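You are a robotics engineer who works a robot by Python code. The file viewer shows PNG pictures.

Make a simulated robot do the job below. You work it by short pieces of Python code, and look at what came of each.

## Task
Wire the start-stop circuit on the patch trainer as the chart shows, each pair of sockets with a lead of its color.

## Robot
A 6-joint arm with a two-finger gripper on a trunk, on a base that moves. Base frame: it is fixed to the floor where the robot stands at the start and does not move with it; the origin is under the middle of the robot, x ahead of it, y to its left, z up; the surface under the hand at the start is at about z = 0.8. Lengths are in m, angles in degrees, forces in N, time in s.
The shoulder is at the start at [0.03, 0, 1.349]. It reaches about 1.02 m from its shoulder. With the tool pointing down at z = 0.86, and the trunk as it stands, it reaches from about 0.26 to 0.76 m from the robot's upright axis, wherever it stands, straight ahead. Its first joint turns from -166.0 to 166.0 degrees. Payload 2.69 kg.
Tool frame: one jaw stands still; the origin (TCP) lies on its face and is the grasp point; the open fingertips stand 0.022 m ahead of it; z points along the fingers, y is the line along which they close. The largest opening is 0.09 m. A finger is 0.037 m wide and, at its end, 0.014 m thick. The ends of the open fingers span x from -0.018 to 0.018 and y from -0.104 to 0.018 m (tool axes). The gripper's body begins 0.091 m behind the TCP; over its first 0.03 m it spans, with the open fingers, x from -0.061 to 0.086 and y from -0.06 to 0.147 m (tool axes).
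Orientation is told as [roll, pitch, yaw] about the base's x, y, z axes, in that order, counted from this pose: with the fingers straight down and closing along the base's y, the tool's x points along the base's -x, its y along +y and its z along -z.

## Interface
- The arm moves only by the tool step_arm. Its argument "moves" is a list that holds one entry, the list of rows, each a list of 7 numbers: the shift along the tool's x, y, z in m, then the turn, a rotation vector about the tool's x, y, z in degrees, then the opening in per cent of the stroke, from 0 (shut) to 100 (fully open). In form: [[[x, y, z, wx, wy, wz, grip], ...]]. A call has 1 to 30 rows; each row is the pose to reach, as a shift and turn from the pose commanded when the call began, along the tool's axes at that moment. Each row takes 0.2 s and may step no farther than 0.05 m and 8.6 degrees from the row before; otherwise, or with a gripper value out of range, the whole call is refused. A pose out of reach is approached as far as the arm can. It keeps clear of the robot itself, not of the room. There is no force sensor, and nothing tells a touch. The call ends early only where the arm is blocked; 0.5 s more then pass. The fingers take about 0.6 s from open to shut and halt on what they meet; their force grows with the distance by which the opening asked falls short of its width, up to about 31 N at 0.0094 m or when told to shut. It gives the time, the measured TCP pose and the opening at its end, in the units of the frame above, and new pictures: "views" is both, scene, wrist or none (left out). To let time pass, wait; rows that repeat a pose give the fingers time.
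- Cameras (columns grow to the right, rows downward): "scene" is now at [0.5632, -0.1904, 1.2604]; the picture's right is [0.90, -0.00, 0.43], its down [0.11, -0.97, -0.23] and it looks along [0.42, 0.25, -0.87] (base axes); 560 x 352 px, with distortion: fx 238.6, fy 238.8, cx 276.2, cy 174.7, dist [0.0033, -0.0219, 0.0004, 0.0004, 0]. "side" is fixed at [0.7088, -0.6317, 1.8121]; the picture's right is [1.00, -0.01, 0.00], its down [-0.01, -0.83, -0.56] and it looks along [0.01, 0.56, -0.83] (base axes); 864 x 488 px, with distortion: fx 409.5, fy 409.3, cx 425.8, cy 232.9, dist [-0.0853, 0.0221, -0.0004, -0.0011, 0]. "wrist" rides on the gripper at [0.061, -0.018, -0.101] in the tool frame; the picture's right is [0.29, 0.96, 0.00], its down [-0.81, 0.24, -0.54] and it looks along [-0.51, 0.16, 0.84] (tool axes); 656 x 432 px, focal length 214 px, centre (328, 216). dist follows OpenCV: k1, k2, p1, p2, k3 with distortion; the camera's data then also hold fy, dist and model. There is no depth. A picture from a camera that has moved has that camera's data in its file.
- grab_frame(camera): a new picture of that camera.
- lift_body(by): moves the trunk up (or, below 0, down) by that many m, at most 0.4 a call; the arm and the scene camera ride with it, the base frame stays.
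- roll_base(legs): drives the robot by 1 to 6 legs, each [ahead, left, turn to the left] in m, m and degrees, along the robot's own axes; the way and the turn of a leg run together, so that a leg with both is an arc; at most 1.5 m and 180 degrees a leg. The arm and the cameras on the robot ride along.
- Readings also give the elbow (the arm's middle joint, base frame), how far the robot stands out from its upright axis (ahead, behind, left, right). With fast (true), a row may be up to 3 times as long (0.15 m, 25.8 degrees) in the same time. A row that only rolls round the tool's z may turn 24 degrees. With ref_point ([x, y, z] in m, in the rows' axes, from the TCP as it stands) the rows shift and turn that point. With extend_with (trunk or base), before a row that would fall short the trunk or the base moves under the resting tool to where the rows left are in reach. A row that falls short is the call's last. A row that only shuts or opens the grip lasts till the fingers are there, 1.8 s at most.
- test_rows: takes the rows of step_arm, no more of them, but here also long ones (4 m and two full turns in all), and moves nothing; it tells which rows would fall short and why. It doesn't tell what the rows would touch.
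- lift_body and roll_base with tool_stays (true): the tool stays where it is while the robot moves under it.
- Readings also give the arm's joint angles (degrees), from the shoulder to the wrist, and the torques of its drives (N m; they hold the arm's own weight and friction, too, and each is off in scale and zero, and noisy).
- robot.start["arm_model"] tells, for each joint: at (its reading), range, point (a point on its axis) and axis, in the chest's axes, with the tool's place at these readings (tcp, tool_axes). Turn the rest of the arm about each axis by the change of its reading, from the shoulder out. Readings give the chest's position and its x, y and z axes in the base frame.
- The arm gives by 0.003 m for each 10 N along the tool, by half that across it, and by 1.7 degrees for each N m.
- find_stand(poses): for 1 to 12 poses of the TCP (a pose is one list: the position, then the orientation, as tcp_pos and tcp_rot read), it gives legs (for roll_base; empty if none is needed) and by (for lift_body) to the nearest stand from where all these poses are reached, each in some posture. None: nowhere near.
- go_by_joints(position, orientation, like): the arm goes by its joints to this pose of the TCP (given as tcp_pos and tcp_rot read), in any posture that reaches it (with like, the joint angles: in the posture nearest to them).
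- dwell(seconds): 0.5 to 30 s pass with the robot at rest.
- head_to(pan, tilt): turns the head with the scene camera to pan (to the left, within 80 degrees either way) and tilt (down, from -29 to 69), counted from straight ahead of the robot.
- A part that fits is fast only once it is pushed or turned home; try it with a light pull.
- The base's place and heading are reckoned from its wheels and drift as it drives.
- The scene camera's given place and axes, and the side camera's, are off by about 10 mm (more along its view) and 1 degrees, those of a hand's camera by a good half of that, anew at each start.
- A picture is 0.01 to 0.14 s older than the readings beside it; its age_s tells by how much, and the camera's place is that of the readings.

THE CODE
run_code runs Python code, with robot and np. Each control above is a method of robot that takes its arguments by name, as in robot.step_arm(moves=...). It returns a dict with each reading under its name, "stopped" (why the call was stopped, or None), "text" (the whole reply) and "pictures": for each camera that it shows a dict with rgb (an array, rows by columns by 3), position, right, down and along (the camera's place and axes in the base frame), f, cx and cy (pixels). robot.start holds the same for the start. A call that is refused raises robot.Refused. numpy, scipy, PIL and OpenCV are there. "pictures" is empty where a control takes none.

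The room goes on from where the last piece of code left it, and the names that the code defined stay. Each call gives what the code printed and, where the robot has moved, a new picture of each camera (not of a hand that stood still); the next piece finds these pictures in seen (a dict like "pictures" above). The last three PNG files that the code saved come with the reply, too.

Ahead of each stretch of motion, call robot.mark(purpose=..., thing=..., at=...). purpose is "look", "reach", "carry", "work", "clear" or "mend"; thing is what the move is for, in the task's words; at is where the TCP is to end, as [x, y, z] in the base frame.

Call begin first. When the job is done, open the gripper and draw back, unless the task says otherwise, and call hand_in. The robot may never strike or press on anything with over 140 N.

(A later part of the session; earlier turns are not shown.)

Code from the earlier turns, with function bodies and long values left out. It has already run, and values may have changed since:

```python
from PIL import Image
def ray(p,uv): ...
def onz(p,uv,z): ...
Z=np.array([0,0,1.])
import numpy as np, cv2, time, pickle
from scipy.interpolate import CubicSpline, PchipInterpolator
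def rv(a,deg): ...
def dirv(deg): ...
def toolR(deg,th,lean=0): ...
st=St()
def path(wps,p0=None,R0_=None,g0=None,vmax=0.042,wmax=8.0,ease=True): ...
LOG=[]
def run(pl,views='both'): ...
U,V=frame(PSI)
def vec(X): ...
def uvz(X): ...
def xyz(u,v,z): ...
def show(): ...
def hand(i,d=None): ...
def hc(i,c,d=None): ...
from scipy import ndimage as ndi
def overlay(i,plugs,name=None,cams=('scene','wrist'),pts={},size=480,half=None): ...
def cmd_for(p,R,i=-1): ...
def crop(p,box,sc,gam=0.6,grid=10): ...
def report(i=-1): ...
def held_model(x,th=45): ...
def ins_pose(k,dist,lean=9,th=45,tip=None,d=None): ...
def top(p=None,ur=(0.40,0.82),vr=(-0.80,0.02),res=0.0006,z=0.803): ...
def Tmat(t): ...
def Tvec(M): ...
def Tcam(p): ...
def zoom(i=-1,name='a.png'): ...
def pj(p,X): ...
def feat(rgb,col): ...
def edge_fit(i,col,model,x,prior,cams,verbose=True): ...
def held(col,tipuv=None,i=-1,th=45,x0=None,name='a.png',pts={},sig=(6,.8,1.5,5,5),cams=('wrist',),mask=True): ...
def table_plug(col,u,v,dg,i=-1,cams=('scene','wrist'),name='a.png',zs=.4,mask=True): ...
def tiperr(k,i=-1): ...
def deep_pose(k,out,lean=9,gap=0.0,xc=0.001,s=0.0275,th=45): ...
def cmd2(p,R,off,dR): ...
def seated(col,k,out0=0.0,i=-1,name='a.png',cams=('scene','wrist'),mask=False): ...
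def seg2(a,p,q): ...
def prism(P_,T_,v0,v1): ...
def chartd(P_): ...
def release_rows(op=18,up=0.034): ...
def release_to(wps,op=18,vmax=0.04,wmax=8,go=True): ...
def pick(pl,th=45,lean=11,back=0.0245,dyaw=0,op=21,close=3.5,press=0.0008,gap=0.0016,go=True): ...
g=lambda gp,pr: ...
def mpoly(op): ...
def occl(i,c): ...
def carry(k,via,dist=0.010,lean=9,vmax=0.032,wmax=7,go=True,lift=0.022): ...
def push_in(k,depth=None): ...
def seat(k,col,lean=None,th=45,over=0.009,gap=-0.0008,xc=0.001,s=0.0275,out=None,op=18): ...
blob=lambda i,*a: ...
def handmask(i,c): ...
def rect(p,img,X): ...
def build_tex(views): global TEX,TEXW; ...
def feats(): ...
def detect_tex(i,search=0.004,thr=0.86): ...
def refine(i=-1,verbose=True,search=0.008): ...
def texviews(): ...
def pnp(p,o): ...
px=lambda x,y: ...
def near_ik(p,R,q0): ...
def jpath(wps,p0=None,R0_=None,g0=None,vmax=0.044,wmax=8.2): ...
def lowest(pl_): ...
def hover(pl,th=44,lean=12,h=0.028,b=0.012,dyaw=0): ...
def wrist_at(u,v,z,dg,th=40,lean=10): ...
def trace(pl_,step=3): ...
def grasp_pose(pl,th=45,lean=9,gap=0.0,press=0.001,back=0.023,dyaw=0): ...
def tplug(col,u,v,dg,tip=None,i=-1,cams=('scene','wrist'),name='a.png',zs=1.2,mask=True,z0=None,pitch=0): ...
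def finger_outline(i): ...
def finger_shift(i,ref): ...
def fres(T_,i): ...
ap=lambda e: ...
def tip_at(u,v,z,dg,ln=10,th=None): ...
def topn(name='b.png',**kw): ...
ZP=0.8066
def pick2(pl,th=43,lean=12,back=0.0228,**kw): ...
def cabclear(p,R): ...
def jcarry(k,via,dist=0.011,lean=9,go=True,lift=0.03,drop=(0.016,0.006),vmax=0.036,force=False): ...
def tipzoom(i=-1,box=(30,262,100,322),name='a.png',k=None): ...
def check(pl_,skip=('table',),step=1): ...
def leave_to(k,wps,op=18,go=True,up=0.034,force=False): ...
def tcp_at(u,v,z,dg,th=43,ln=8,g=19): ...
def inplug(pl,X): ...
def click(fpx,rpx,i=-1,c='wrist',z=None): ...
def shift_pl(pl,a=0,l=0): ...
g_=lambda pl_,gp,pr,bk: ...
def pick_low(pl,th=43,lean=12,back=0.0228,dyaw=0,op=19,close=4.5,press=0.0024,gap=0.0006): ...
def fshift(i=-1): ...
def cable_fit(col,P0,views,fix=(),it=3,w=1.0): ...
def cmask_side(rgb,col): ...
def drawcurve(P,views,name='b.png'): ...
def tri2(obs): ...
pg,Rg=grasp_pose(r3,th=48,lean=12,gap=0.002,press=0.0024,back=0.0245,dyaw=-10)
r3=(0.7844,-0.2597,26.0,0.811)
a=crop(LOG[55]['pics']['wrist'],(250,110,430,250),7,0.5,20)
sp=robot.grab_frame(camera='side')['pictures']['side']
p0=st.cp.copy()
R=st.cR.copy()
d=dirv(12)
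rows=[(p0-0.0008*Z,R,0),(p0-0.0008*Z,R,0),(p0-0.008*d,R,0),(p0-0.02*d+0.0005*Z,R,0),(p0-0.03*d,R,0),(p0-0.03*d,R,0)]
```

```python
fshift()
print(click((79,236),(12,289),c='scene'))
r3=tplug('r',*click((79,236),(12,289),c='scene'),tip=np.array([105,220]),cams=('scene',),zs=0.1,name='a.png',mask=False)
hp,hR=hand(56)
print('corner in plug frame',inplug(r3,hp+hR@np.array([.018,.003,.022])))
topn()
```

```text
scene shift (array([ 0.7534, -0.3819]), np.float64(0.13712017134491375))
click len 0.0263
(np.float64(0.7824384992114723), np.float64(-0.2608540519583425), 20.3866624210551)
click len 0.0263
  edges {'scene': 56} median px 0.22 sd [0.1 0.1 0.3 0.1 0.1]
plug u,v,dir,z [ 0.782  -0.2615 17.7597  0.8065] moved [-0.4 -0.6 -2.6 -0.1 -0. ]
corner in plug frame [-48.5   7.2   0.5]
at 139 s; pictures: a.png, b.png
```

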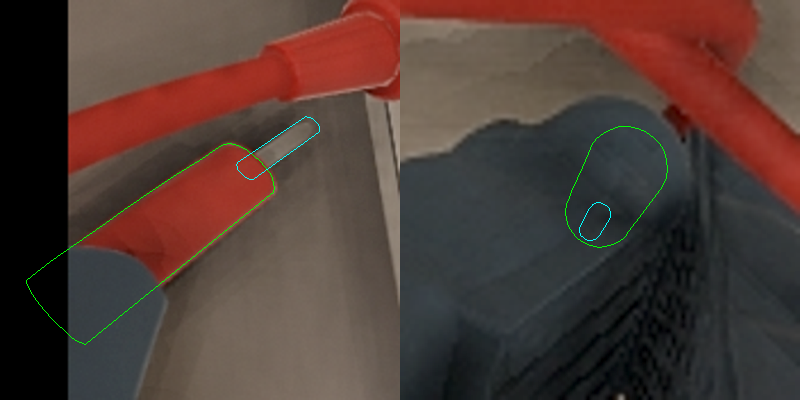

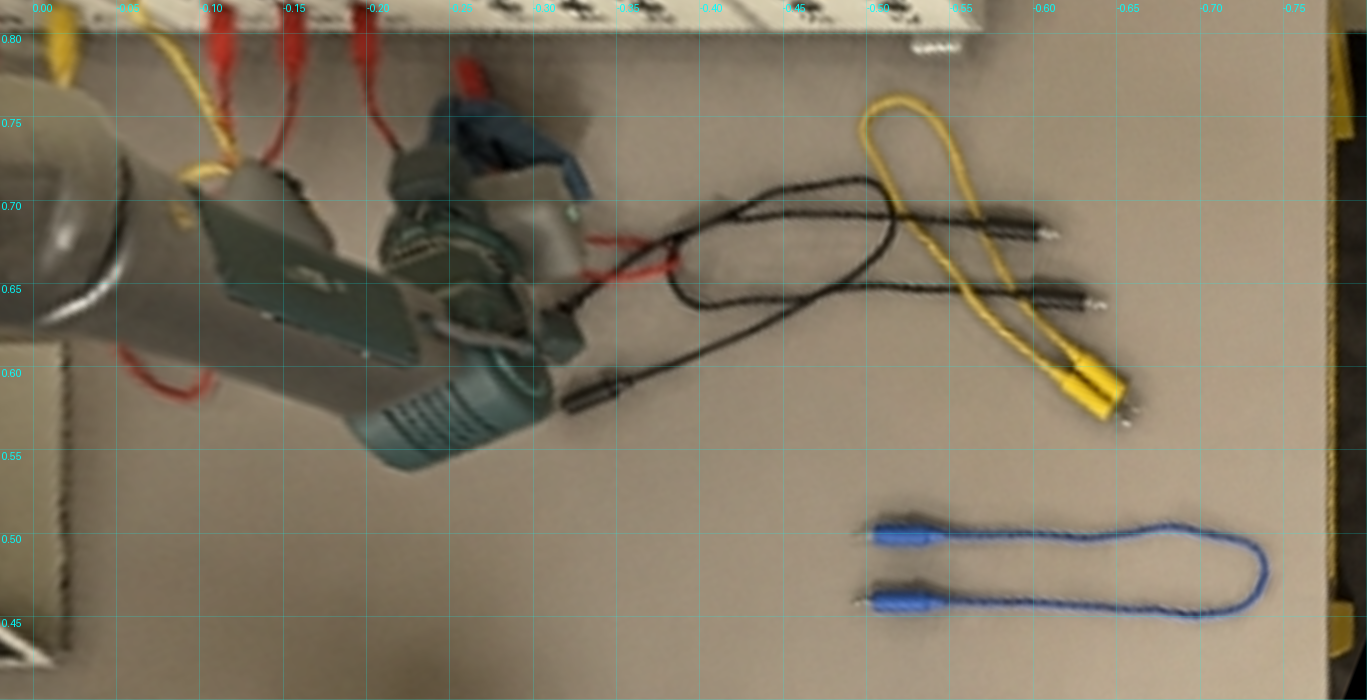

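```python
g_=lambda pl_,gp,pr,bk:cmd_for(*grasp_pose(pl_,th=45,lean=12,gap=gp,press=pr,back=bk,dyaw=-5))
p0=st.cp.copy();R=st.cR.copy()
A=g_(r3,0.003,-0.005,0.044);F=g_(r3,0.0022,-0.003,0.0235)
rows=[(p0+0.002*Z,R,19)]+path([(*A,19),(*F,19)],p0=p0+0.002*Z,g0=19,vmax=0.012,wmax=4)
check(rows)
robot.mark(purpose='mend',thing='red plug of lead 3-17, regrip',at=[float(a) for a in F[0]])
run(rows);show();refine();report();zoom()
r3=tplug('r',*r3[:3],cams=('wrist',),zs=0.3,name='b.png',pitch=5,mask=False)
```

```text
rows 6 clear (0.007, 'plug17', 'ffin') joint margin 35.1 max step 3.0 min|q5| 47.0 end q [-13.  82.  99. -31. -47.  17.]
t 140.6 tcp uvz [ 0.7559 -0.2659  0.8309] err mm [0.  2.6 0.3] deg [ 0.03 -0.03  0.09] op 0.0169 q [-13.6  81.2  99.3 -30.6 -47.   16.3] tq [ -0.08 -30.55  -3.66   0.17  -2.21   0.2 ] log 57
log 57 {'w': ([], 8), 's': ([], 2)} d mm [ 0.2 -0.7 -0.4] sd [0.16 0.11 0.1 ] chi 0.71
hand-cmd mm [0.1 0.9 0.1] deg [0.03 0.05 0.13] corner z 0.8036
  edges {'wrist': 55} median px 0.24 sd [1.6 0.7 0.7 0.5 1.4]
plug u,v,dir,z [ 0.7915 -0.2574 17.6526  0.806 ] moved [ 9.5  4.1 -0.1 -0.6 -4.5]
at 141 s; pictures: scene, wrist, side, a.png, b.png
```

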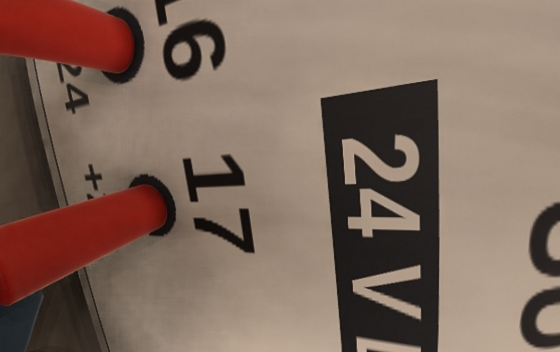

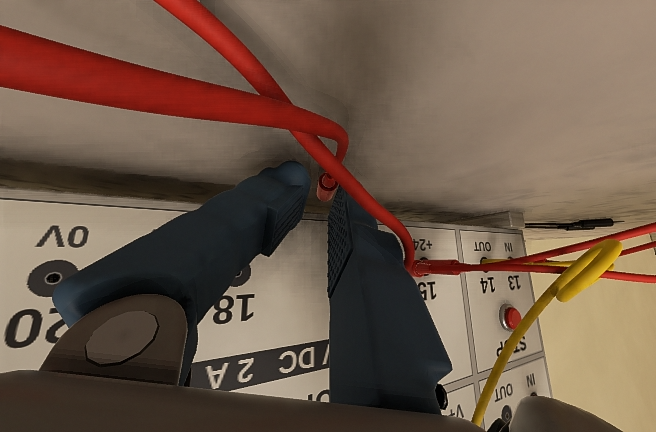

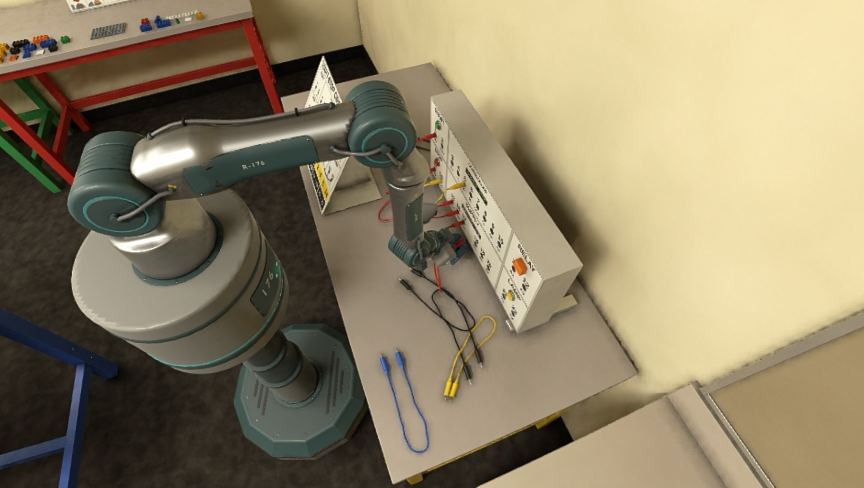

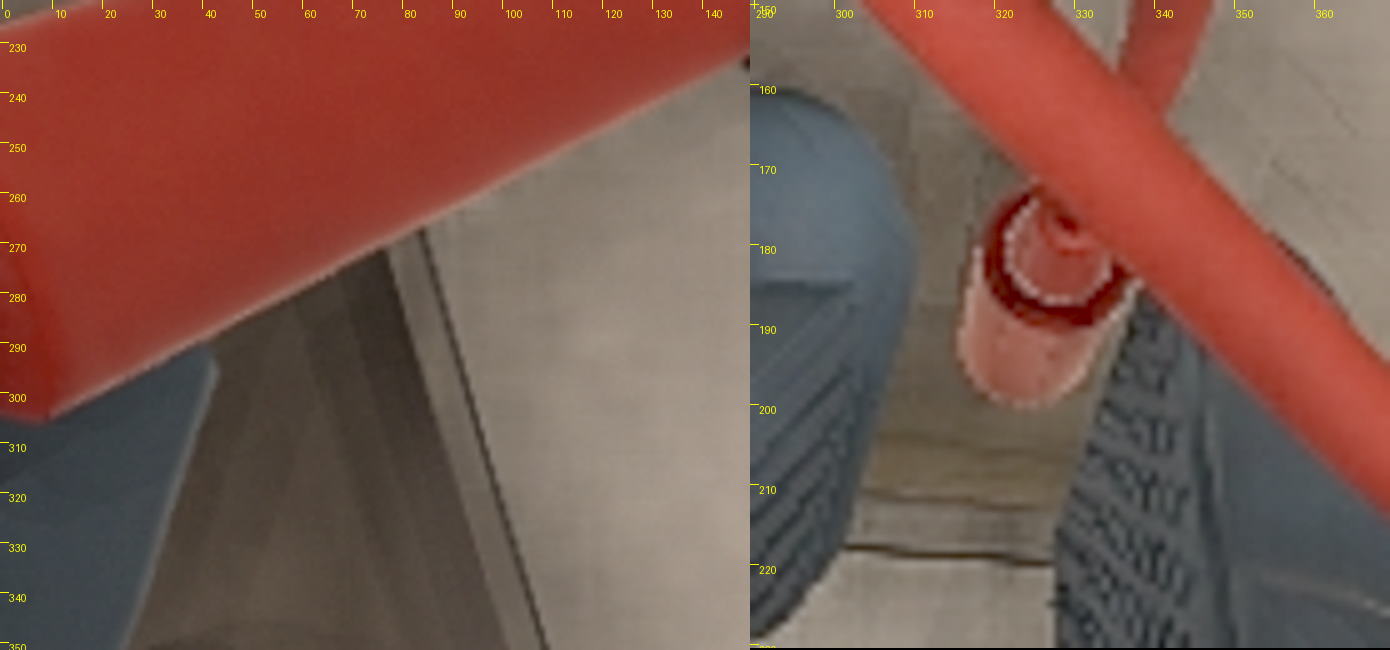

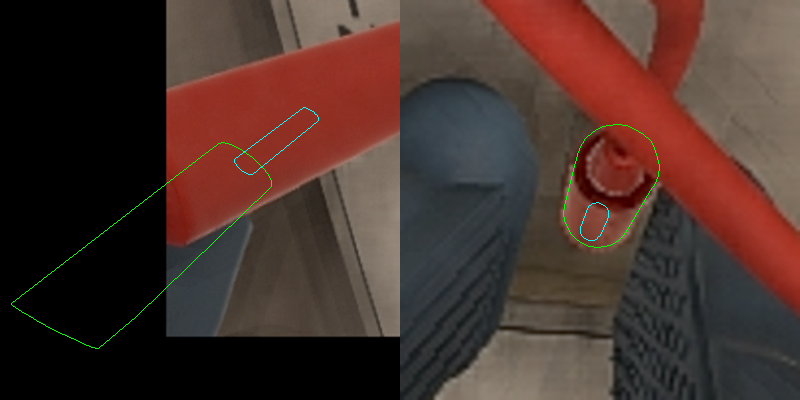

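```python
w=hc(57,'wrist');hp,hR=hand(57)
for z in(0.806,0.8066,0.808,0.81):
    X=onz(w,(327.7,181.5),z);print(z,uvz(X),'diam px',w['f']*0.012/((X-w['position'])@w['along']))
print('corner',uvz(hp+hR@np.array([.018,.003,.022])),'cam',uvz(w['position']))
for uv in[(315,211.8),(315,219)]:
    d=ray(w,uv);t=(0.795-uvz(w['position'])[0])/vec(d)[0];print('panel edge',uvz(w['position']+d*t))
r3b=tplug('r',0.80,-0.255,17.7,cams=('wrist',),zs=0.1,name='b.png',mask=False)
topn('c.png',ur=(0.55,0.82),vr=(-0.55,-0.15),res=0.0003)
```

```text
0.806 [ 0.7695 -0.2641  0.806 ] diam px 17.971155508095006
0.8066 [ 0.768  -0.2647  0.8066] diam px 18.189354165344433
0.808 [ 0.7646 -0.2663  0.808 ] diam px 18.719690673586463
0.81 [ 0.7596 -0.2685  0.81  ] diam px 19.533292000072166
corner [ 0.7569 -0.2583  0.8037] cam [ 0.6455 -0.3196  0.856 ]
panel edge [ 0.795  -0.2635  0.8215]
panel edge [ 0.795  -0.2635  0.8271]
  edges {'wrist': 60} median px 0.38 sd [0.5 0.2 0.4 0.1 0.1]
plug u,v,dir,z [ 0.7904 -0.258  15.6544  0.8065] moved [-9.6 -3.  -2.  -0.1 -0. ]
at 141 s; pictures: b.png, c.png
```

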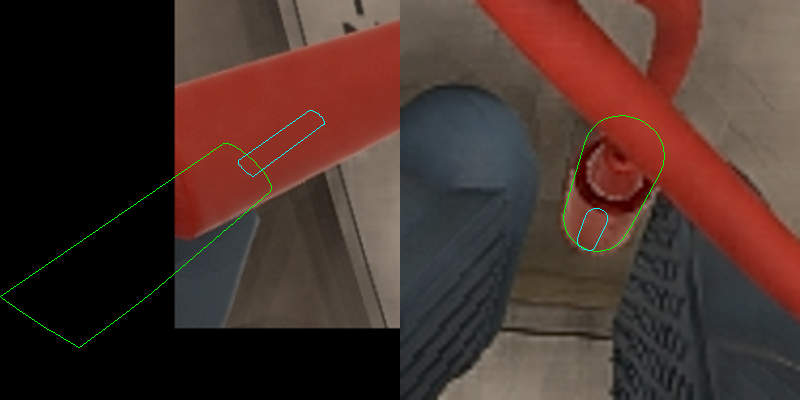

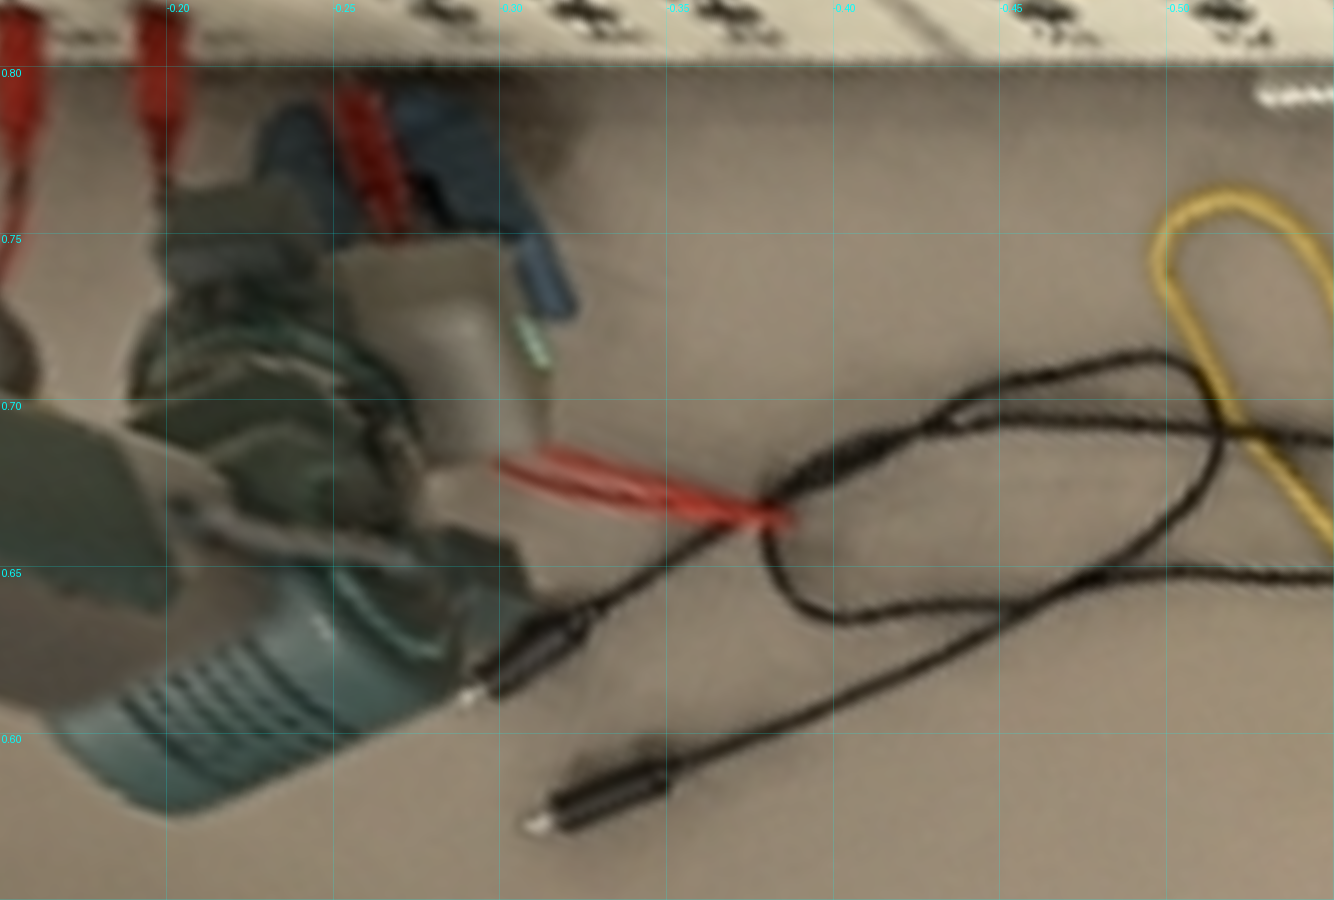

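```python
G=xyz(0.678,-0.34,0.843)
def cab_pose(G,dg,th=28,lean=0,depth=0.006,off=0.012,x=0.006):
    R=toolR(dg,th,lean);return G-R@np.array([x,-off,depth]),R
pc,Rc_=cab_pose(G,66,off=0.010)
p0=st.cp.copy()
wps=[(p0+0.03*Z-0.008*V-0.002*U,st.cR,19),tcp_at(0.742,-0.30,0.905,25,40,9,24),(pc+0.058*Z+0.012*U,toolR(56,31,2),32),(pc+0.042*Z,Rc_,32)]
pl_=jpath(wps,vmax=0.035);check(pl_);trace(pl_,1);print([round(float(min((p+R@np.array(c))[2] for c in[(.018,0,.022),(.018,-.03,.02)])),3) for p,R,g in pl_])
```

```text
rows 10 clear (0.012, 'plug17', 'ffin') joint margin 38.6 max step 11.5 min|q5| 29.0 end q [  -2.   68.  103. -101.  -29.   20.]
0 [ 0.752 -0.272  0.847] [-13.  79. 101. -32. -47.  17.] (0.012, 'plug17', 'ffin')
1 [ 0.758 -0.283  0.878] [-11.  75. 103. -36. -45.  18.] (0.026, 'trainer', 'mfin')
2 [ 0.749 -0.294  0.899] [ -8.  71. 105. -47. -40.  20.] (0.029, 'trainer', 'mfin')
3 [ 0.738 -0.303  0.907] [ -7.  69. 105. -57. -37.  21.] (0.035, 'trainer', 'mfin')
4 [ 0.725 -0.313  0.912] [ -5.  68. 105. -67. -35.  21.] (0.042, 'trainer', 'mfin')
5 [ 0.71  -0.323  0.914] [ -3.  67. 105. -77. -33.  22.] (0.051, 'trainer', 'mfin')
6 [ 0.695 -0.33   0.913] [ -2.  67. 104. -86. -32.  22.] (0.061, 'trainer', 'mfin')
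7 [ 0.68  -0.334  0.908] [ -2.  67. 104. -94. -30.  22.] (0.071, 'trainer', 'mfin')
8 [ 0.673 -0.334  0.898] [ -2.  67. 103. -99. -29.  20.] (0.072, 'trainer', 'mfin')
9 [ 0.67  -0.334  0.893] [  -2.   68.  103. -101.  -29.   20.] (0.073, 'trainer', 'mfin')
[0.814, 0.846, 0.868, 0.876, 0.882, 0.885, 0.885, 0.88, 0.871, 0.865]
at 141 s; pictures: none, as the robot has not moved
```

```python
robot.mark(purpose='mend',thing='cable of the red lead 3-17, to draw its plug out from under the trainer',at=[float(a) for a in pl_[-1][0]])
run(pl_);show();refine();report();LOG[-1]['pics']['side']=robot.grab_frame(camera='side')['pictures']['side']
Image.fromarray(LOG[-1]['pics']['wrist']['rgb']).resize((1312,864),Image.BICUBIC).save('a.png')
```

```text
t 144.2 tcp uvz [ 0.6692 -0.3331  0.8918] err mm [-0.6  0.6 -1.3] deg [ 0.06 -0.12 -0.09] op 0.0279 q [ -2.7  67.4 103.6 -99.7 -28.2  18.6] tq [  0.06 -30.02  -3.43   0.43  -1.62   0.27] log 58
log 58 {'w': ([3, 19, 20], 9), 's': ([2, 3], 22)} d mm [ 0.3 -0.4  0.3] sd [0.2  0.14 0.24] chi 1.34
hand-cmd mm [-0.1  0.  -0.6] deg [-0.1   0.   -0.22] corner z 0.8647
at 144 s; pictures: scene, wrist, side, a.png
```

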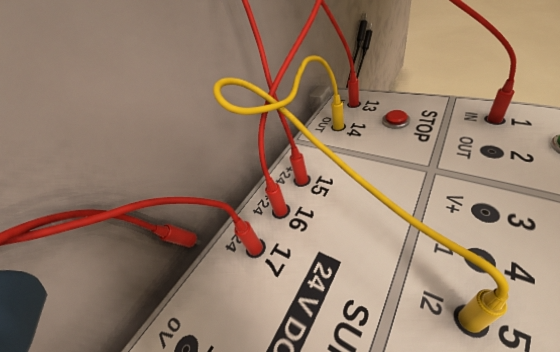

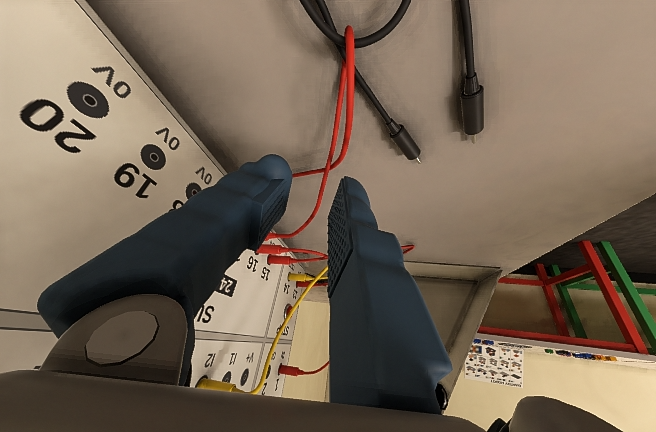

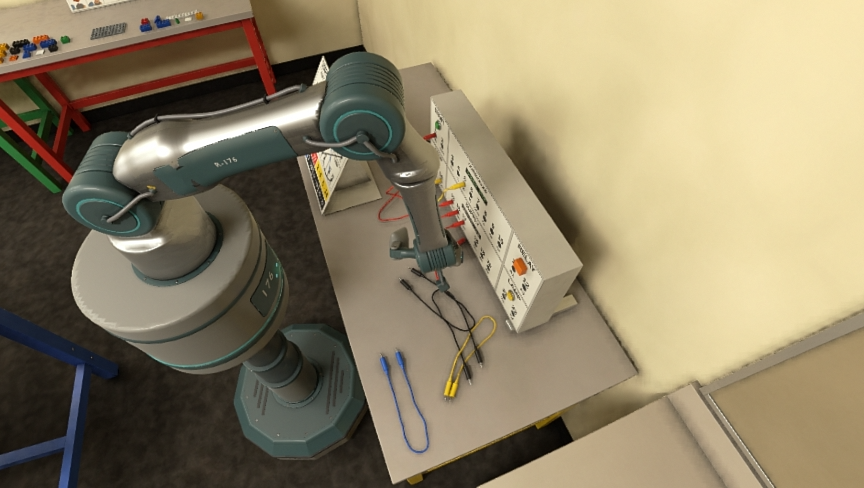

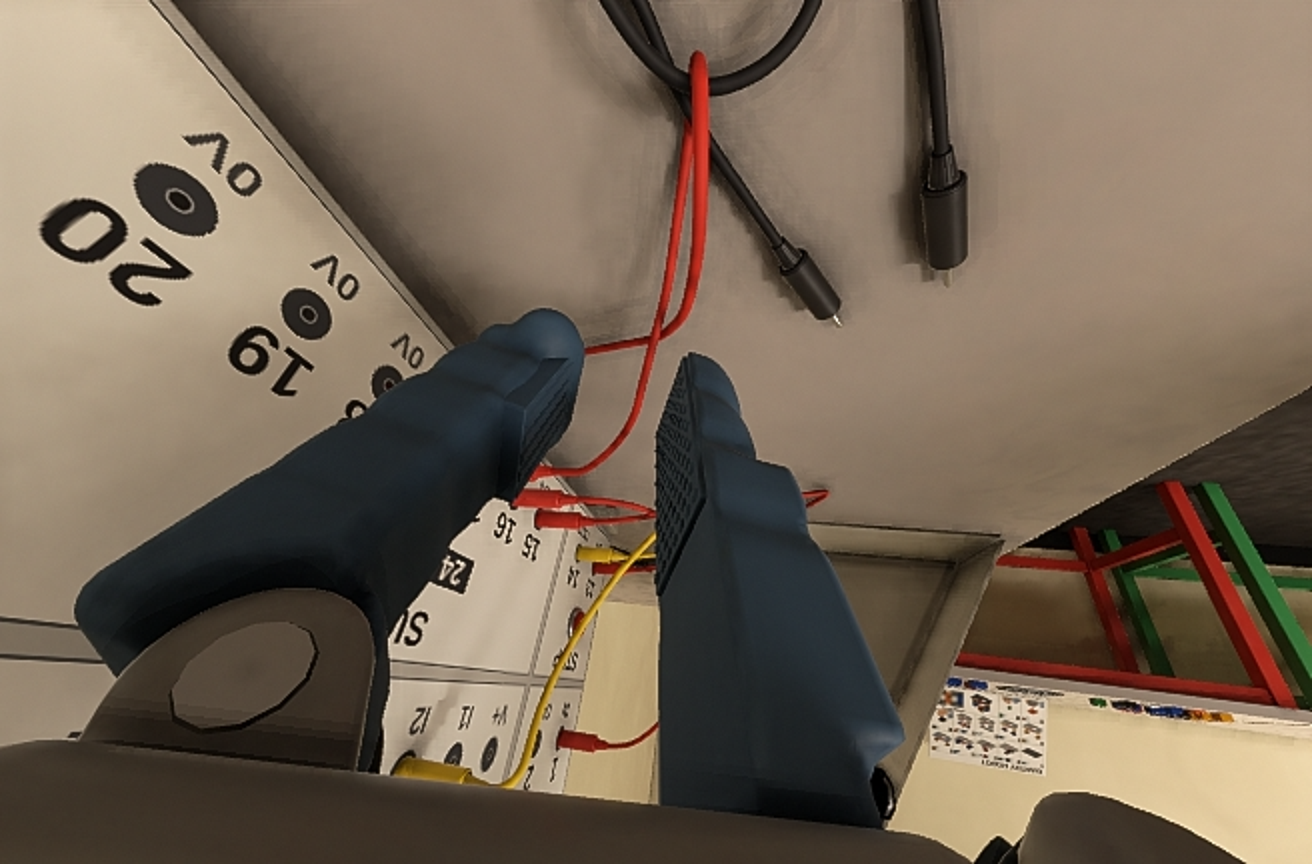

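```python
w=hc(58,'wrist');a=LOG[58]['pics']['wrist']['rgb'].astype(float)
def width_at(img,y,x0,x1):
    xs=np.arange(x0,x1,.05);pr=ndi.map_coordinates(img,[np.full_like(xs,y),xs],order=1);bg=max(pr[0],pr[-1]);h=(pr.min()+min(pr[0],pr[-1]))/2
    m=pr<h;return xs[m].mean(),m.sum()*.05
G_=a[...,1]
for y in(10,30,50,60):
    x,wd=width_at(G_,y,455,478);X=onz(w,(x,y),0.803);dz=(X-w['position'])@w['along'];print('black',y,round(x,1),wd,'dia',round(wd*dz/214*1e3*np.cos(np.arctan((x-328)/214)),2))
for y in range(30,150,10):
    print(y,''.join('#' if G_[y,x]<85 and a[y,x,0]-G_[y,x]>50 else '.' for x in range(325,362)), G_[y,340:358].astype(int))
crop(LOG[58]['pics']['scene'],(0,170,260,290),5,0.6,20).save('a.png')
crop(LOG[58]['pics']['wrist'],(280,0,400,200),5,0.6,20).save('b.png')
```

```text
black 10 460.2 8.3 dia 3.61
black 30 462.7 9.450000000000001 dia 4.33
black 50 466.8 5.4 dia 2.6
black 60 468.2 4.95 dia 2.46
30 .....................#######......... [ 91  91  95 101  95  13   9  23  30  31  36  41  50  97  92  91  92  91]
40 .....................#########....... [30 27 23 17  7 18 32 33 36 40 44 46 49 74  6 10 20 21]
50 .....................#########....... [ 8 13 21 27 16  3 40 29 36 43 47 50 52 60 78 87 94 97]
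60 .....................#########....... [ 33  31  21  26   2   4  39  29  36  45  51  55  56  57  79  82  89 101]
70 ................##############....... [53 15 22 34 48 59 37 22 37 47 58 63 61 65 51 29 23 18]
80 ...............###############....... [15 31 39 56 55 50 75 28 39 49 57 65 62 72 22  9 13 11]
90 ..............#####..#########....... [ 36  48  63  49  89 105  72  28  37  48  58  63  61  64  47  60  65  49]
100 ............######...########........ [ 61  58  47 106 100 104  58  29  36  46  55  62  55  72 106 110 111 114]
110 ...........#####.....#######......... [ 56 100 110 107 107 113  33  29  38  44  51  55  55 105 116 116 116 118]
120 ..........#####......#######......... [113 119 114 113 120 113  25  31  39  44  49  49  74 123 128 127 128 129]
130 ........#####.......######........... [101 104 105 114 112  24  29  41  45  48  54 115 123 127 126 124 125 126]
140 .......#####......######............. [117 119 128  61  13  23  30  35  44 109 128 129 128 131 130 129 130 126]
at 144 s; pictures: a.png, b.png
```

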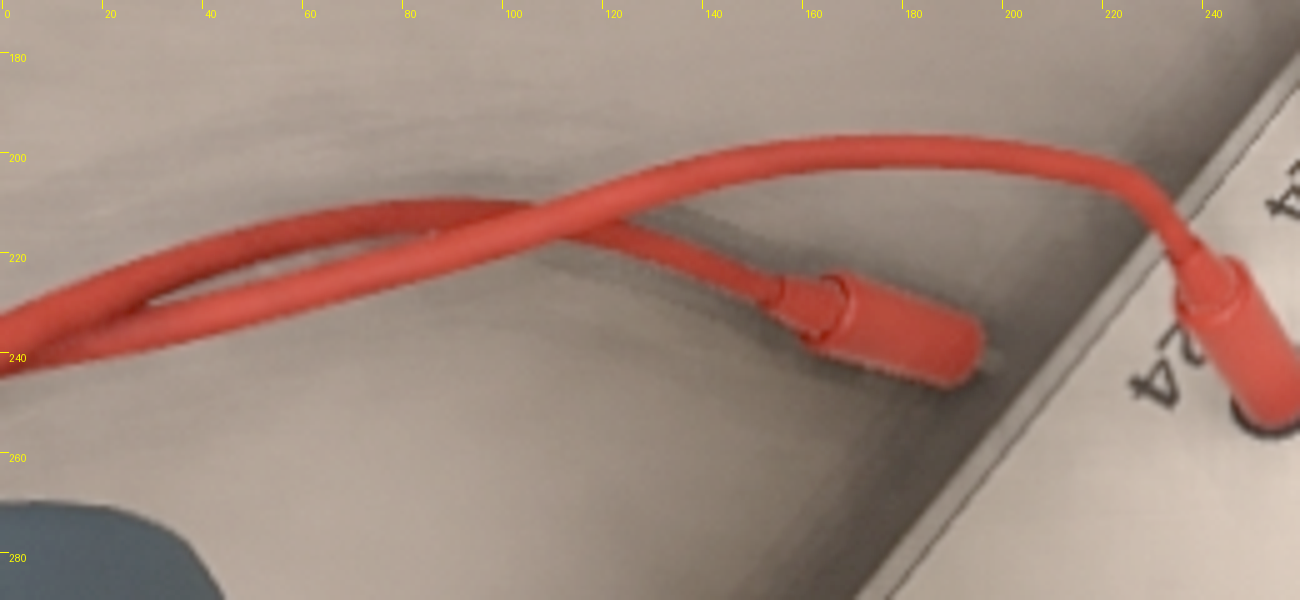

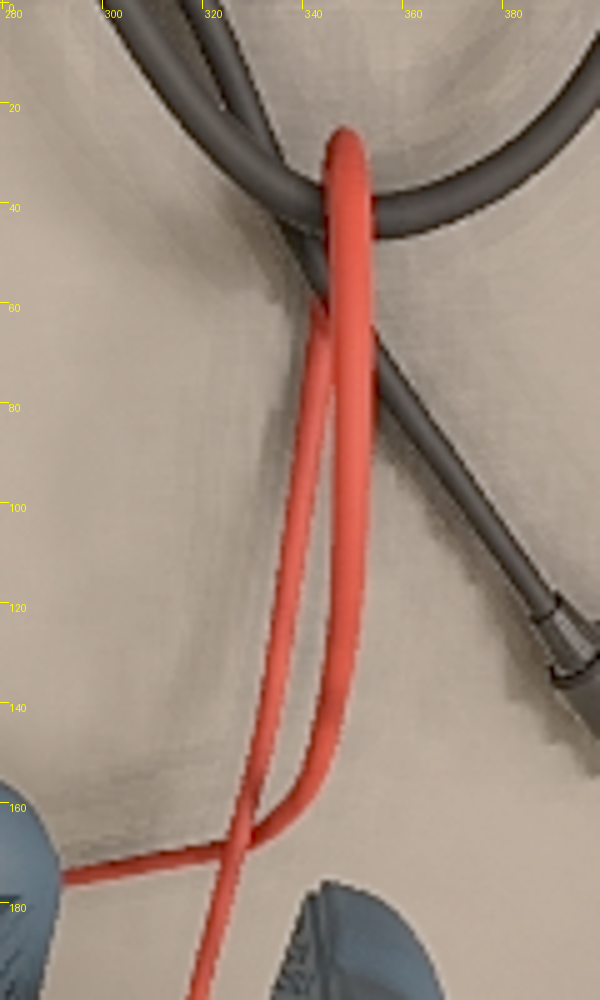

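```python
sh=fshift(58)
from scipy.interpolate import interp1d
w=hc(58,'wrist');s=hc(58,'scene')
def stereo(wpts,spts,w=w,s=s):
    S_=np.array(spts,float);S_=CubicSpline(np.arange(len(S_)),S_)(np.linspace(0,len(S_)-1,300));out=[]
    for uv in wpts:
        d=ray(w,uv);d=d/np.linalg.norm(d);t=np.arange(.05,.3,.0005);X=w['position']+t[:,None]*d;q=pj(s,X);D_=np.linalg.norm(q[:,None]-S_[None],axis=2).min(1);j=D_.argmin()
        out.append(X[j]);print(uv,uvz(X[j]).round(4),'miss',D_[j].round(1),'depth',((X[j]-w['position'])@w['along']).round(4),q[j].round())
    return out
stereo([(347,125),(345.5,142),(343,153),(338,162),(330,167),(310,172)],[(0,236),(20,226),(45,217.5),(70,213),(90,212),(120,216),(150,227)])
stereo([(334,125),(331.5,145),(329,160),(324,180),(320,198)],[(0,242),(30,235),(60,227),(90,219),(120,209),(150,202),(180,200),(210,202.5)])
R_=a[...,0]-a[...,1]
for y in range(40,145,10):
    xs=np.arange(338,362,.05);pr=ndi.map_coordinates(R_/(a.sum(2)+15),[np.full_like(xs,y),xs],order=1);m=pr>.25;lab,n=ndi.label(m);k=lab[np.argmin(abs(xs-(349.5 if y<115 else 346)))];m=lab==k
    x=xs[m].mean();wd=m.sum()*.05;d=ray(w,(x,y));d=d/(d@w['along']);print(y,round(x,1),round(wd,1),[uvz(w['position']+d*214*D/wd).round(3) for D in(.0038,)])
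```

```text
scene shift (array([ 3.7934, -2.7674]), np.float64(0.15410860244044852))
(347, 125) [ 0.6708 -0.3207  0.7942] miss 45.4 depth 0.1853 [-36. 208.]
(345.5, 142) [ 0.671  -0.3165  0.8108] miss 33.8 depth 0.1805 [-26. 214.]
(343, 153) [ 0.6723 -0.3144  0.8216] miss 22.1 depth 0.1771 [-17. 222.]
(338, 162) [ 0.6757 -0.3132  0.8305] miss 5.7 depth 0.1744 [ -4. 232.]
(330, 167) [ 0.6848 -0.3026  0.8255] miss 0.3 depth 0.1876 [ 34. 221.]
(310, 172) [ 0.71   -0.2839  0.8134] miss 0.2 depth 0.2148 [ 99. 213.]
(334, 125) [ 0.6819 -0.3223  0.7952] miss 25.9 depth 0.1858 [-20. 225.]
(331.5, 145) [ 0.6822 -0.3182  0.8157] miss 8.8 depth 0.1789 [ -6. 236.]
(329, 160) [ 0.6836 -0.3131  0.8277] miss 0.3 depth 0.1775 [ 12. 239.]
(324, 180) [ 0.6896 -0.2978  0.8361] miss 0.3 depth 0.1873 [ 60. 227.]
(320, 198) [ 0.6952 -0.2821  0.8441] miss 0.4 depth 0.1977 [106. 214.]
40 349.5 11.8 [array([ 0.655, -0.408,  0.873])]
50 349.0 9.8 [array([ 0.657, -0.4  ,  0.859])]
60 347.8 12.6 [array([ 0.654, -0.407,  0.884])]
70 347.8 15.0 [array([ 0.653, -0.411,  0.897])]
80 347.5 16.6 [array([ 0.652, -0.412,  0.905])]
90 350.2 8.3 [array([ 0.658, -0.384,  0.857])]
100 349.6 7.6 [array([ 0.659, -0.376,  0.852])]
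110 349.1 7.2 [array([ 0.66 , -0.371,  0.852])]
120 348.8 6.9 [array([ 0.661, -0.365,  0.851])]
130 347.6 6.4 [array([ 0.663, -0.355,  0.847])]
140 345.9 5.6 [array([ 0.666, -0.342,  0.839])]
at 144 s; pictures: none, as the robot has not moved
```

```python
G=xyz(0.6635,-0.353,0.845)
pc,Rc_=cmd_for(*cab_pose(G,75,th=28,depth=0.009,off=0.006,x=0.005))
pl_=path([(pc+0.018*Z,Rc_,30),(pc,Rc_,26)],vmax=0.022,wmax=6);pl_+=[(pc,Rc_,0)]
check(pl_);print(lowest(pl_))
robot.mark(purpose='mend',thing='cable of the red lead 3-17',at=[float(a) for a in pc])
run(pl_);show();refine();report();zoom()
```

```text
rows 5 clear (0.06, 'table', 'mfin') joint margin 44.6 max step 6.8 min|q5| 29.0 end q [   0.   73.   97. -112.  -31.   20.]
0.828
t 145.8 tcp uvz [ 0.6579 -0.3524  0.8544] err mm [ 0.  -1.1 -1.5] deg [ 0.19  0.29 -0.07] op 0.002 q [  -0.1   73.1   97.4 -111.7  -30.4   19.1] tq [ -1.42 -31.17  -2.74   0.2   -1.52   0.31] log 59
log 59 {'w': ([19], 6), 's': ([2, 3, 4], 16)} d mm [-0.4  0.5  0.6] sd [0.21 0.22 0.22] chi 1.1
hand-cmd mm [-0.5 -0.4 -0.9] deg [ 0.08  0.24 -0.34] corner z 0.8271
at 146 s; pictures: scene, wrist, side, a.png
```

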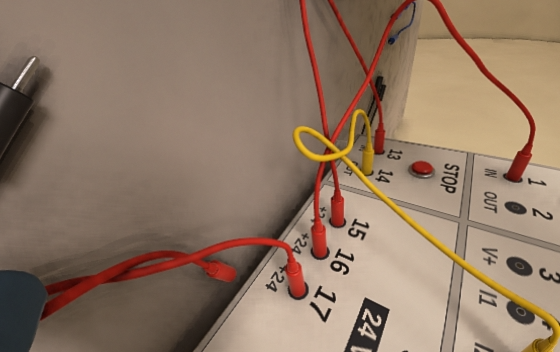

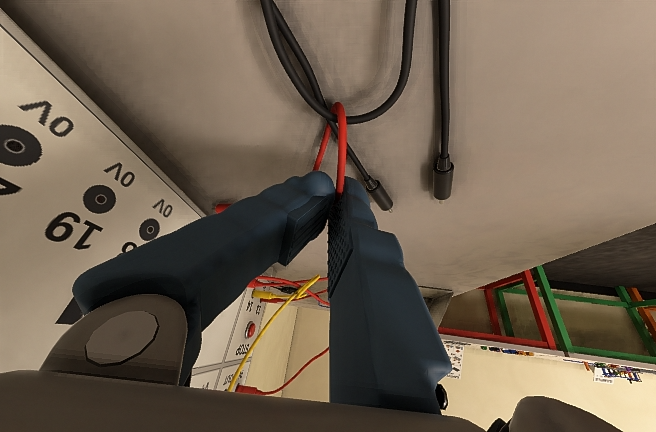

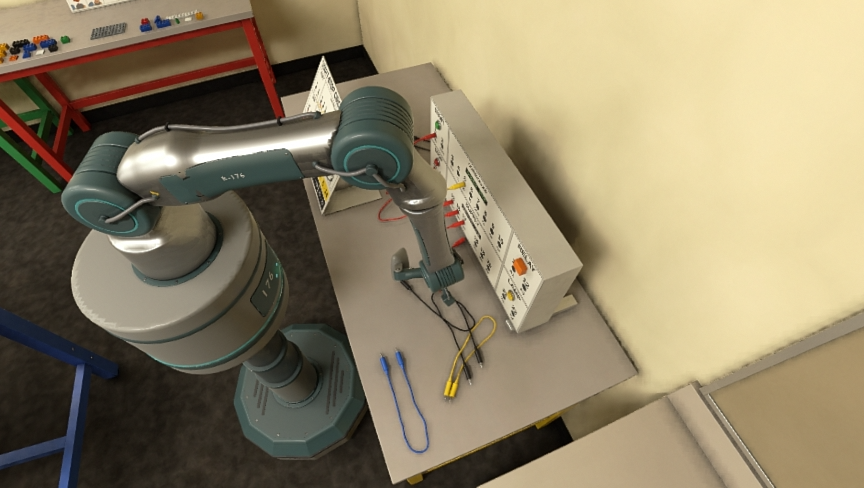

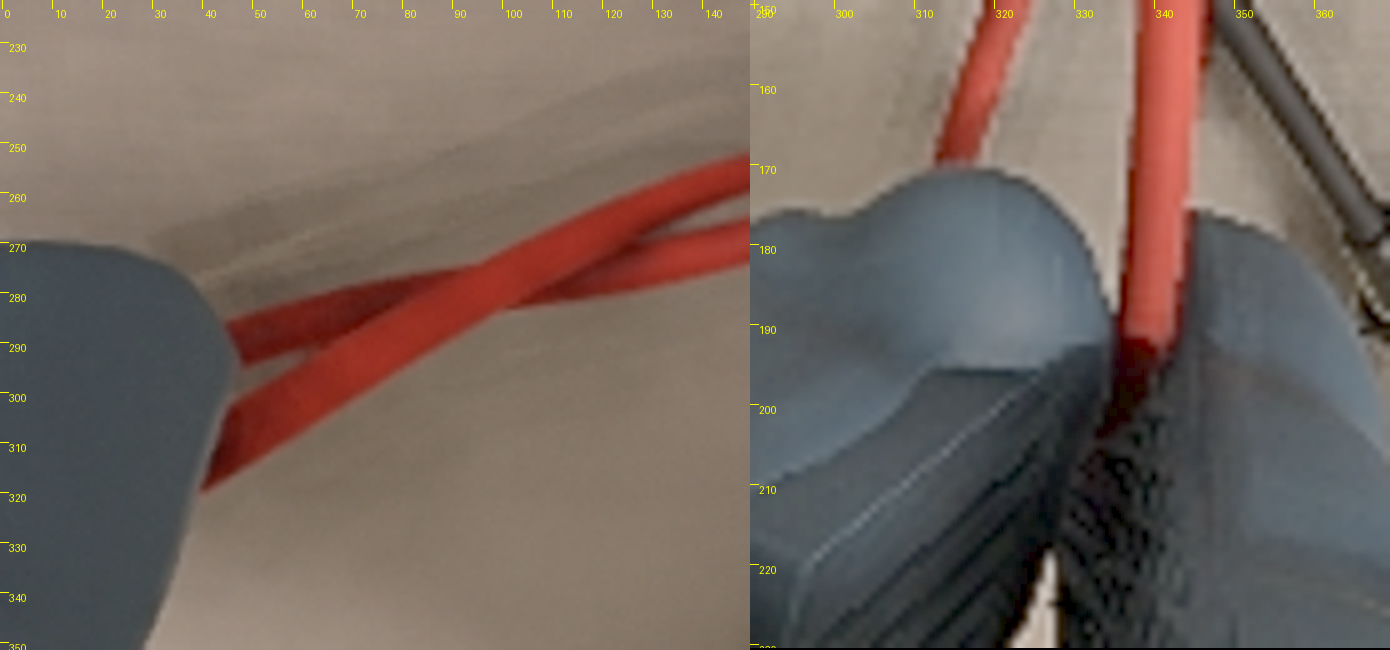

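```python
def gp(u,v,z,dg,th=28,g=0): return (*cab_pose(xyz(u,v,z),dg,th=th,depth=0.009,off=0.0,x=0.005),g)
pl_=jpath([gp(0.61,-0.345,0.85,90),gp(0.56,-0.32,0.85,108)],vmax=0.02,wmax=6);ok=check(pl_)
robot.mark(purpose='mend',thing='red lead 3-17, its plug drawn into the open',at=[float(a) for a in pl_[-1][0]])
if ok: run(pl_);show();refine();topn()
```

```text
rows 7 clear (0.062, 'table', 'ffin') joint margin 33.5 max step 3.7 min|q5| 30.0 end q [  -2.   71.  105. -130.  -30.    5.]
t 147.9 tcp uvz [ 0.5606 -0.3175  0.8613] err mm [0.7 2.3 1. ] deg [-0.1  -0.03 -0.04] op 0.0023 q [  -2.9   70.8  106.1 -129.3  -29.6    4.7] tq [ -1.44 -27.81  -1.96   0.25  -1.65   0.33] log 60
log 60 {'w': ([], 0), 's': ([], 0)} d mm [0. 0. 0.] sd [0.7 0.7 0.7] chi None
at 148 s; pictures: scene, wrist, side, b.png
```

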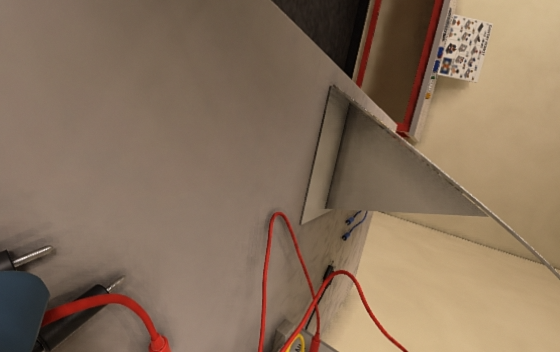

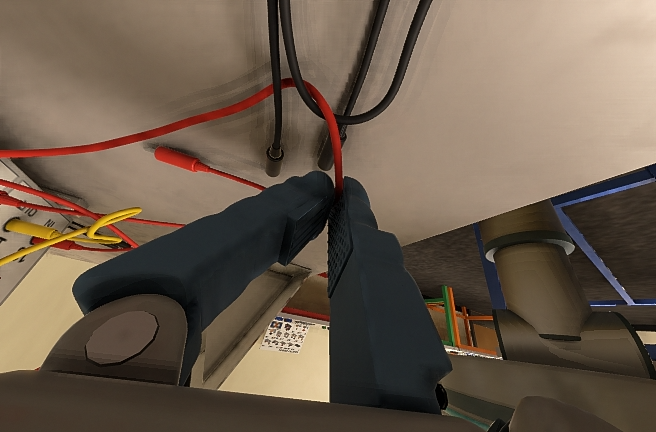

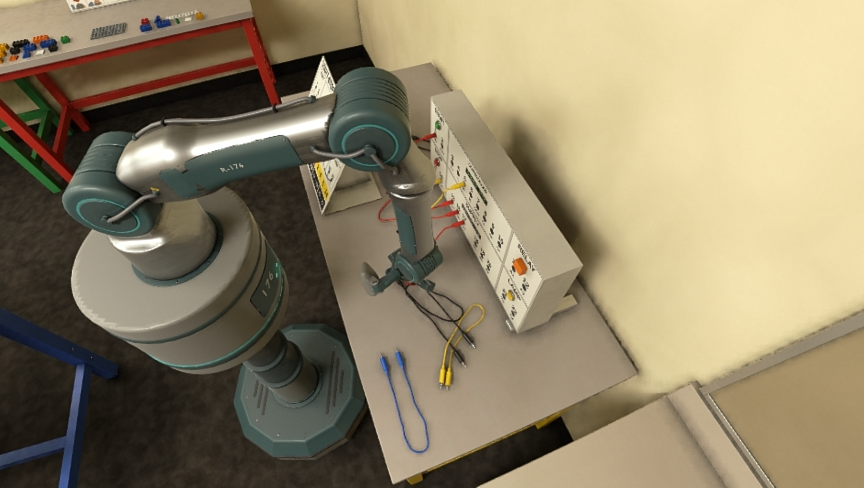

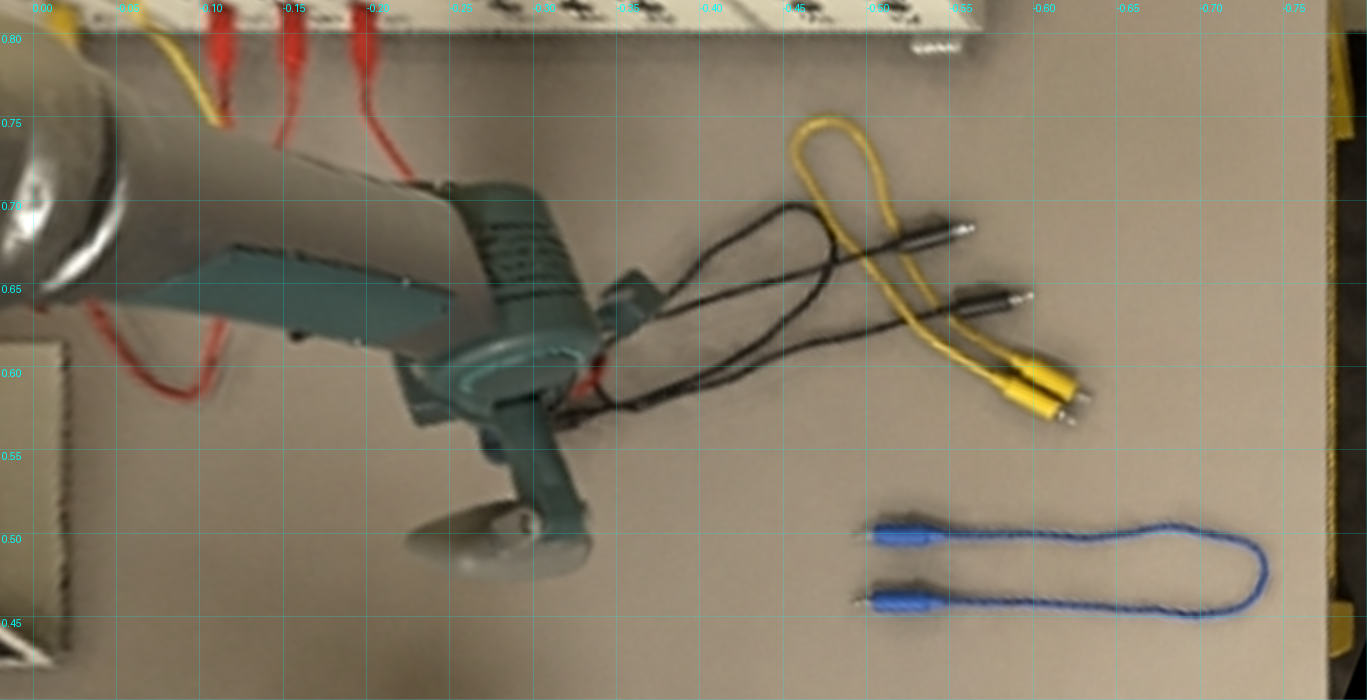

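```python
crop(LOG[60]['pics']['wrist'],(0,0,450,230),3,0.6,20).save('a.png')
r3=tplug('r',*click((160,153),(193,164)),cams=('wrist',),zs=0.1,name=None,mask=False)
w=hc(60,'wrist')
for n,uv,z in[('k1in rear',(274,152),ZP),('k1in front',(273,171),ZP),('k1out',(333,140),ZP),('k1out f',(324,166),ZP),('17leg',(270,90),.806),('17leg',(200,118),.815),('17leg',(140,136),.83),('r3 cable',(260,186),.81)]: print(n,uvz(onz(w,uv,z)).round(3))
```

```text
click len 0.026
  edges {'wrist': 78} median px 0.14 sd [0.1 0.2 0.6 0.1 0.1]
plug u,v,dir,z [ 0.6796 -0.2149 10.3131  0.8066] moved [ 1.2  0.2  0.3 -0.  -0. ]
k1in rear [ 0.599 -0.282  0.807]
k1in front [ 0.592 -0.26   0.807]
k1out [ 0.569 -0.32   0.807]
k1out f [ 0.561 -0.294  0.807]
17leg [ 0.617 -0.326  0.806]
17leg [ 0.648 -0.287  0.815]
17leg [ 0.676 -0.263  0.83 ]
r3 cable [ 0.595 -0.236  0.81 ]
at 148 s; pictures: a.png
```

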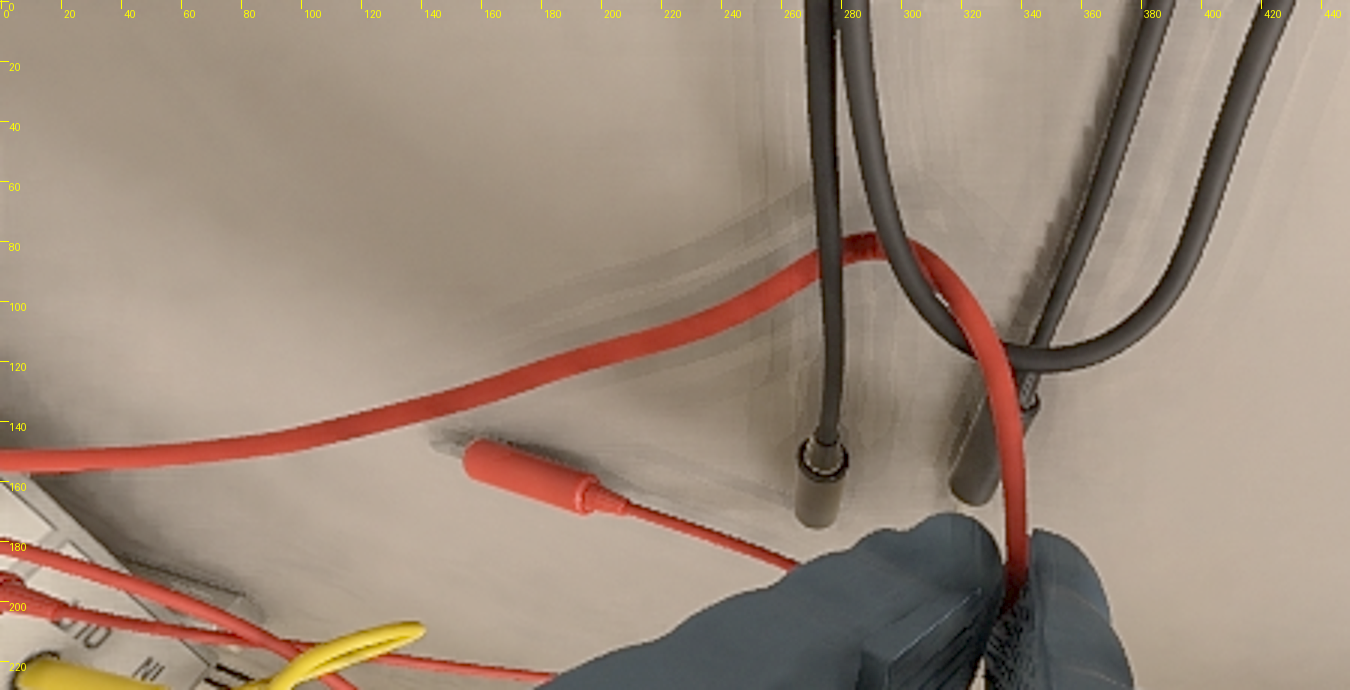

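```python
ph,Rh=hover(r3,th=43,lean=12,b=0.016)
p0=st.cp.copy();R=st.cR.copy()
wps=[(p0+0.03*Z,R,20),tcp_at(0.595,-0.275,0.905,58,36,7,19),(ph+0.022*Z-0.008*U,toolR(16,42,12),19),(ph,Rh,19)]
pl_=[(p0,R,20)]+jpath(wps,g0=20);ok=check(pl_);print([cabclear(p,R) for p,R,g in pl_[-3:]])
robot.mark(purpose='reach',thing='free plug of the red lead 3-17',at=[float(a) for a in ph])
if ok:
    run(pl_);show();refine();report()
    r3=tplug('r',*r3[:3],cams=('wrist',),zs=0.3,name='a.png',pitch=4)
```

```text
rows 16 clear (0.047, 'table', 'mfin') joint margin 24.9 max step 10.9 min|q5| 30.0 end q [-20.  78. 119. -18. -61.  10.]
[(0.07, 'y1', 'mfin'), (0.062, 'y1', 'ffin'), (0.053, 'y1', 'ffin')]
t 152.3 tcp uvz [ 0.64   -0.2181  0.854 ] err mm [ 1.   1.9 -0.8] deg [-0.08  0.04 -0.25] op 0.0168 q [-21.2  78.  119.9 -16.9 -61.3   9.8] tq [ -0.44 -26.22  -0.31   0.11  -2.08   0.29] log 61
log 61 {'w': ([4, 20], 9), 's': ([4, 6, 7, 18, 19], 23)} d mm [ 0.1 -0.9  0.1] sd [0.1  0.19 0.17] chi 0.87
hand-cmd mm [ 0.6  0.5 -0.2] deg [-0.12  0.1  -0.14] corner z 0.8274
  edges {'wrist': 16} median px 0.27 sd [3.8 1.3 2.6 0.3 8.6]
plug u,v,dir,z [ 0.7033 -0.2086 12.8952  0.8066] moved [ 23.7   6.3   2.6  -0.  -29.4]
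at 153 s; pictures: scene, wrist, side, a.png
```

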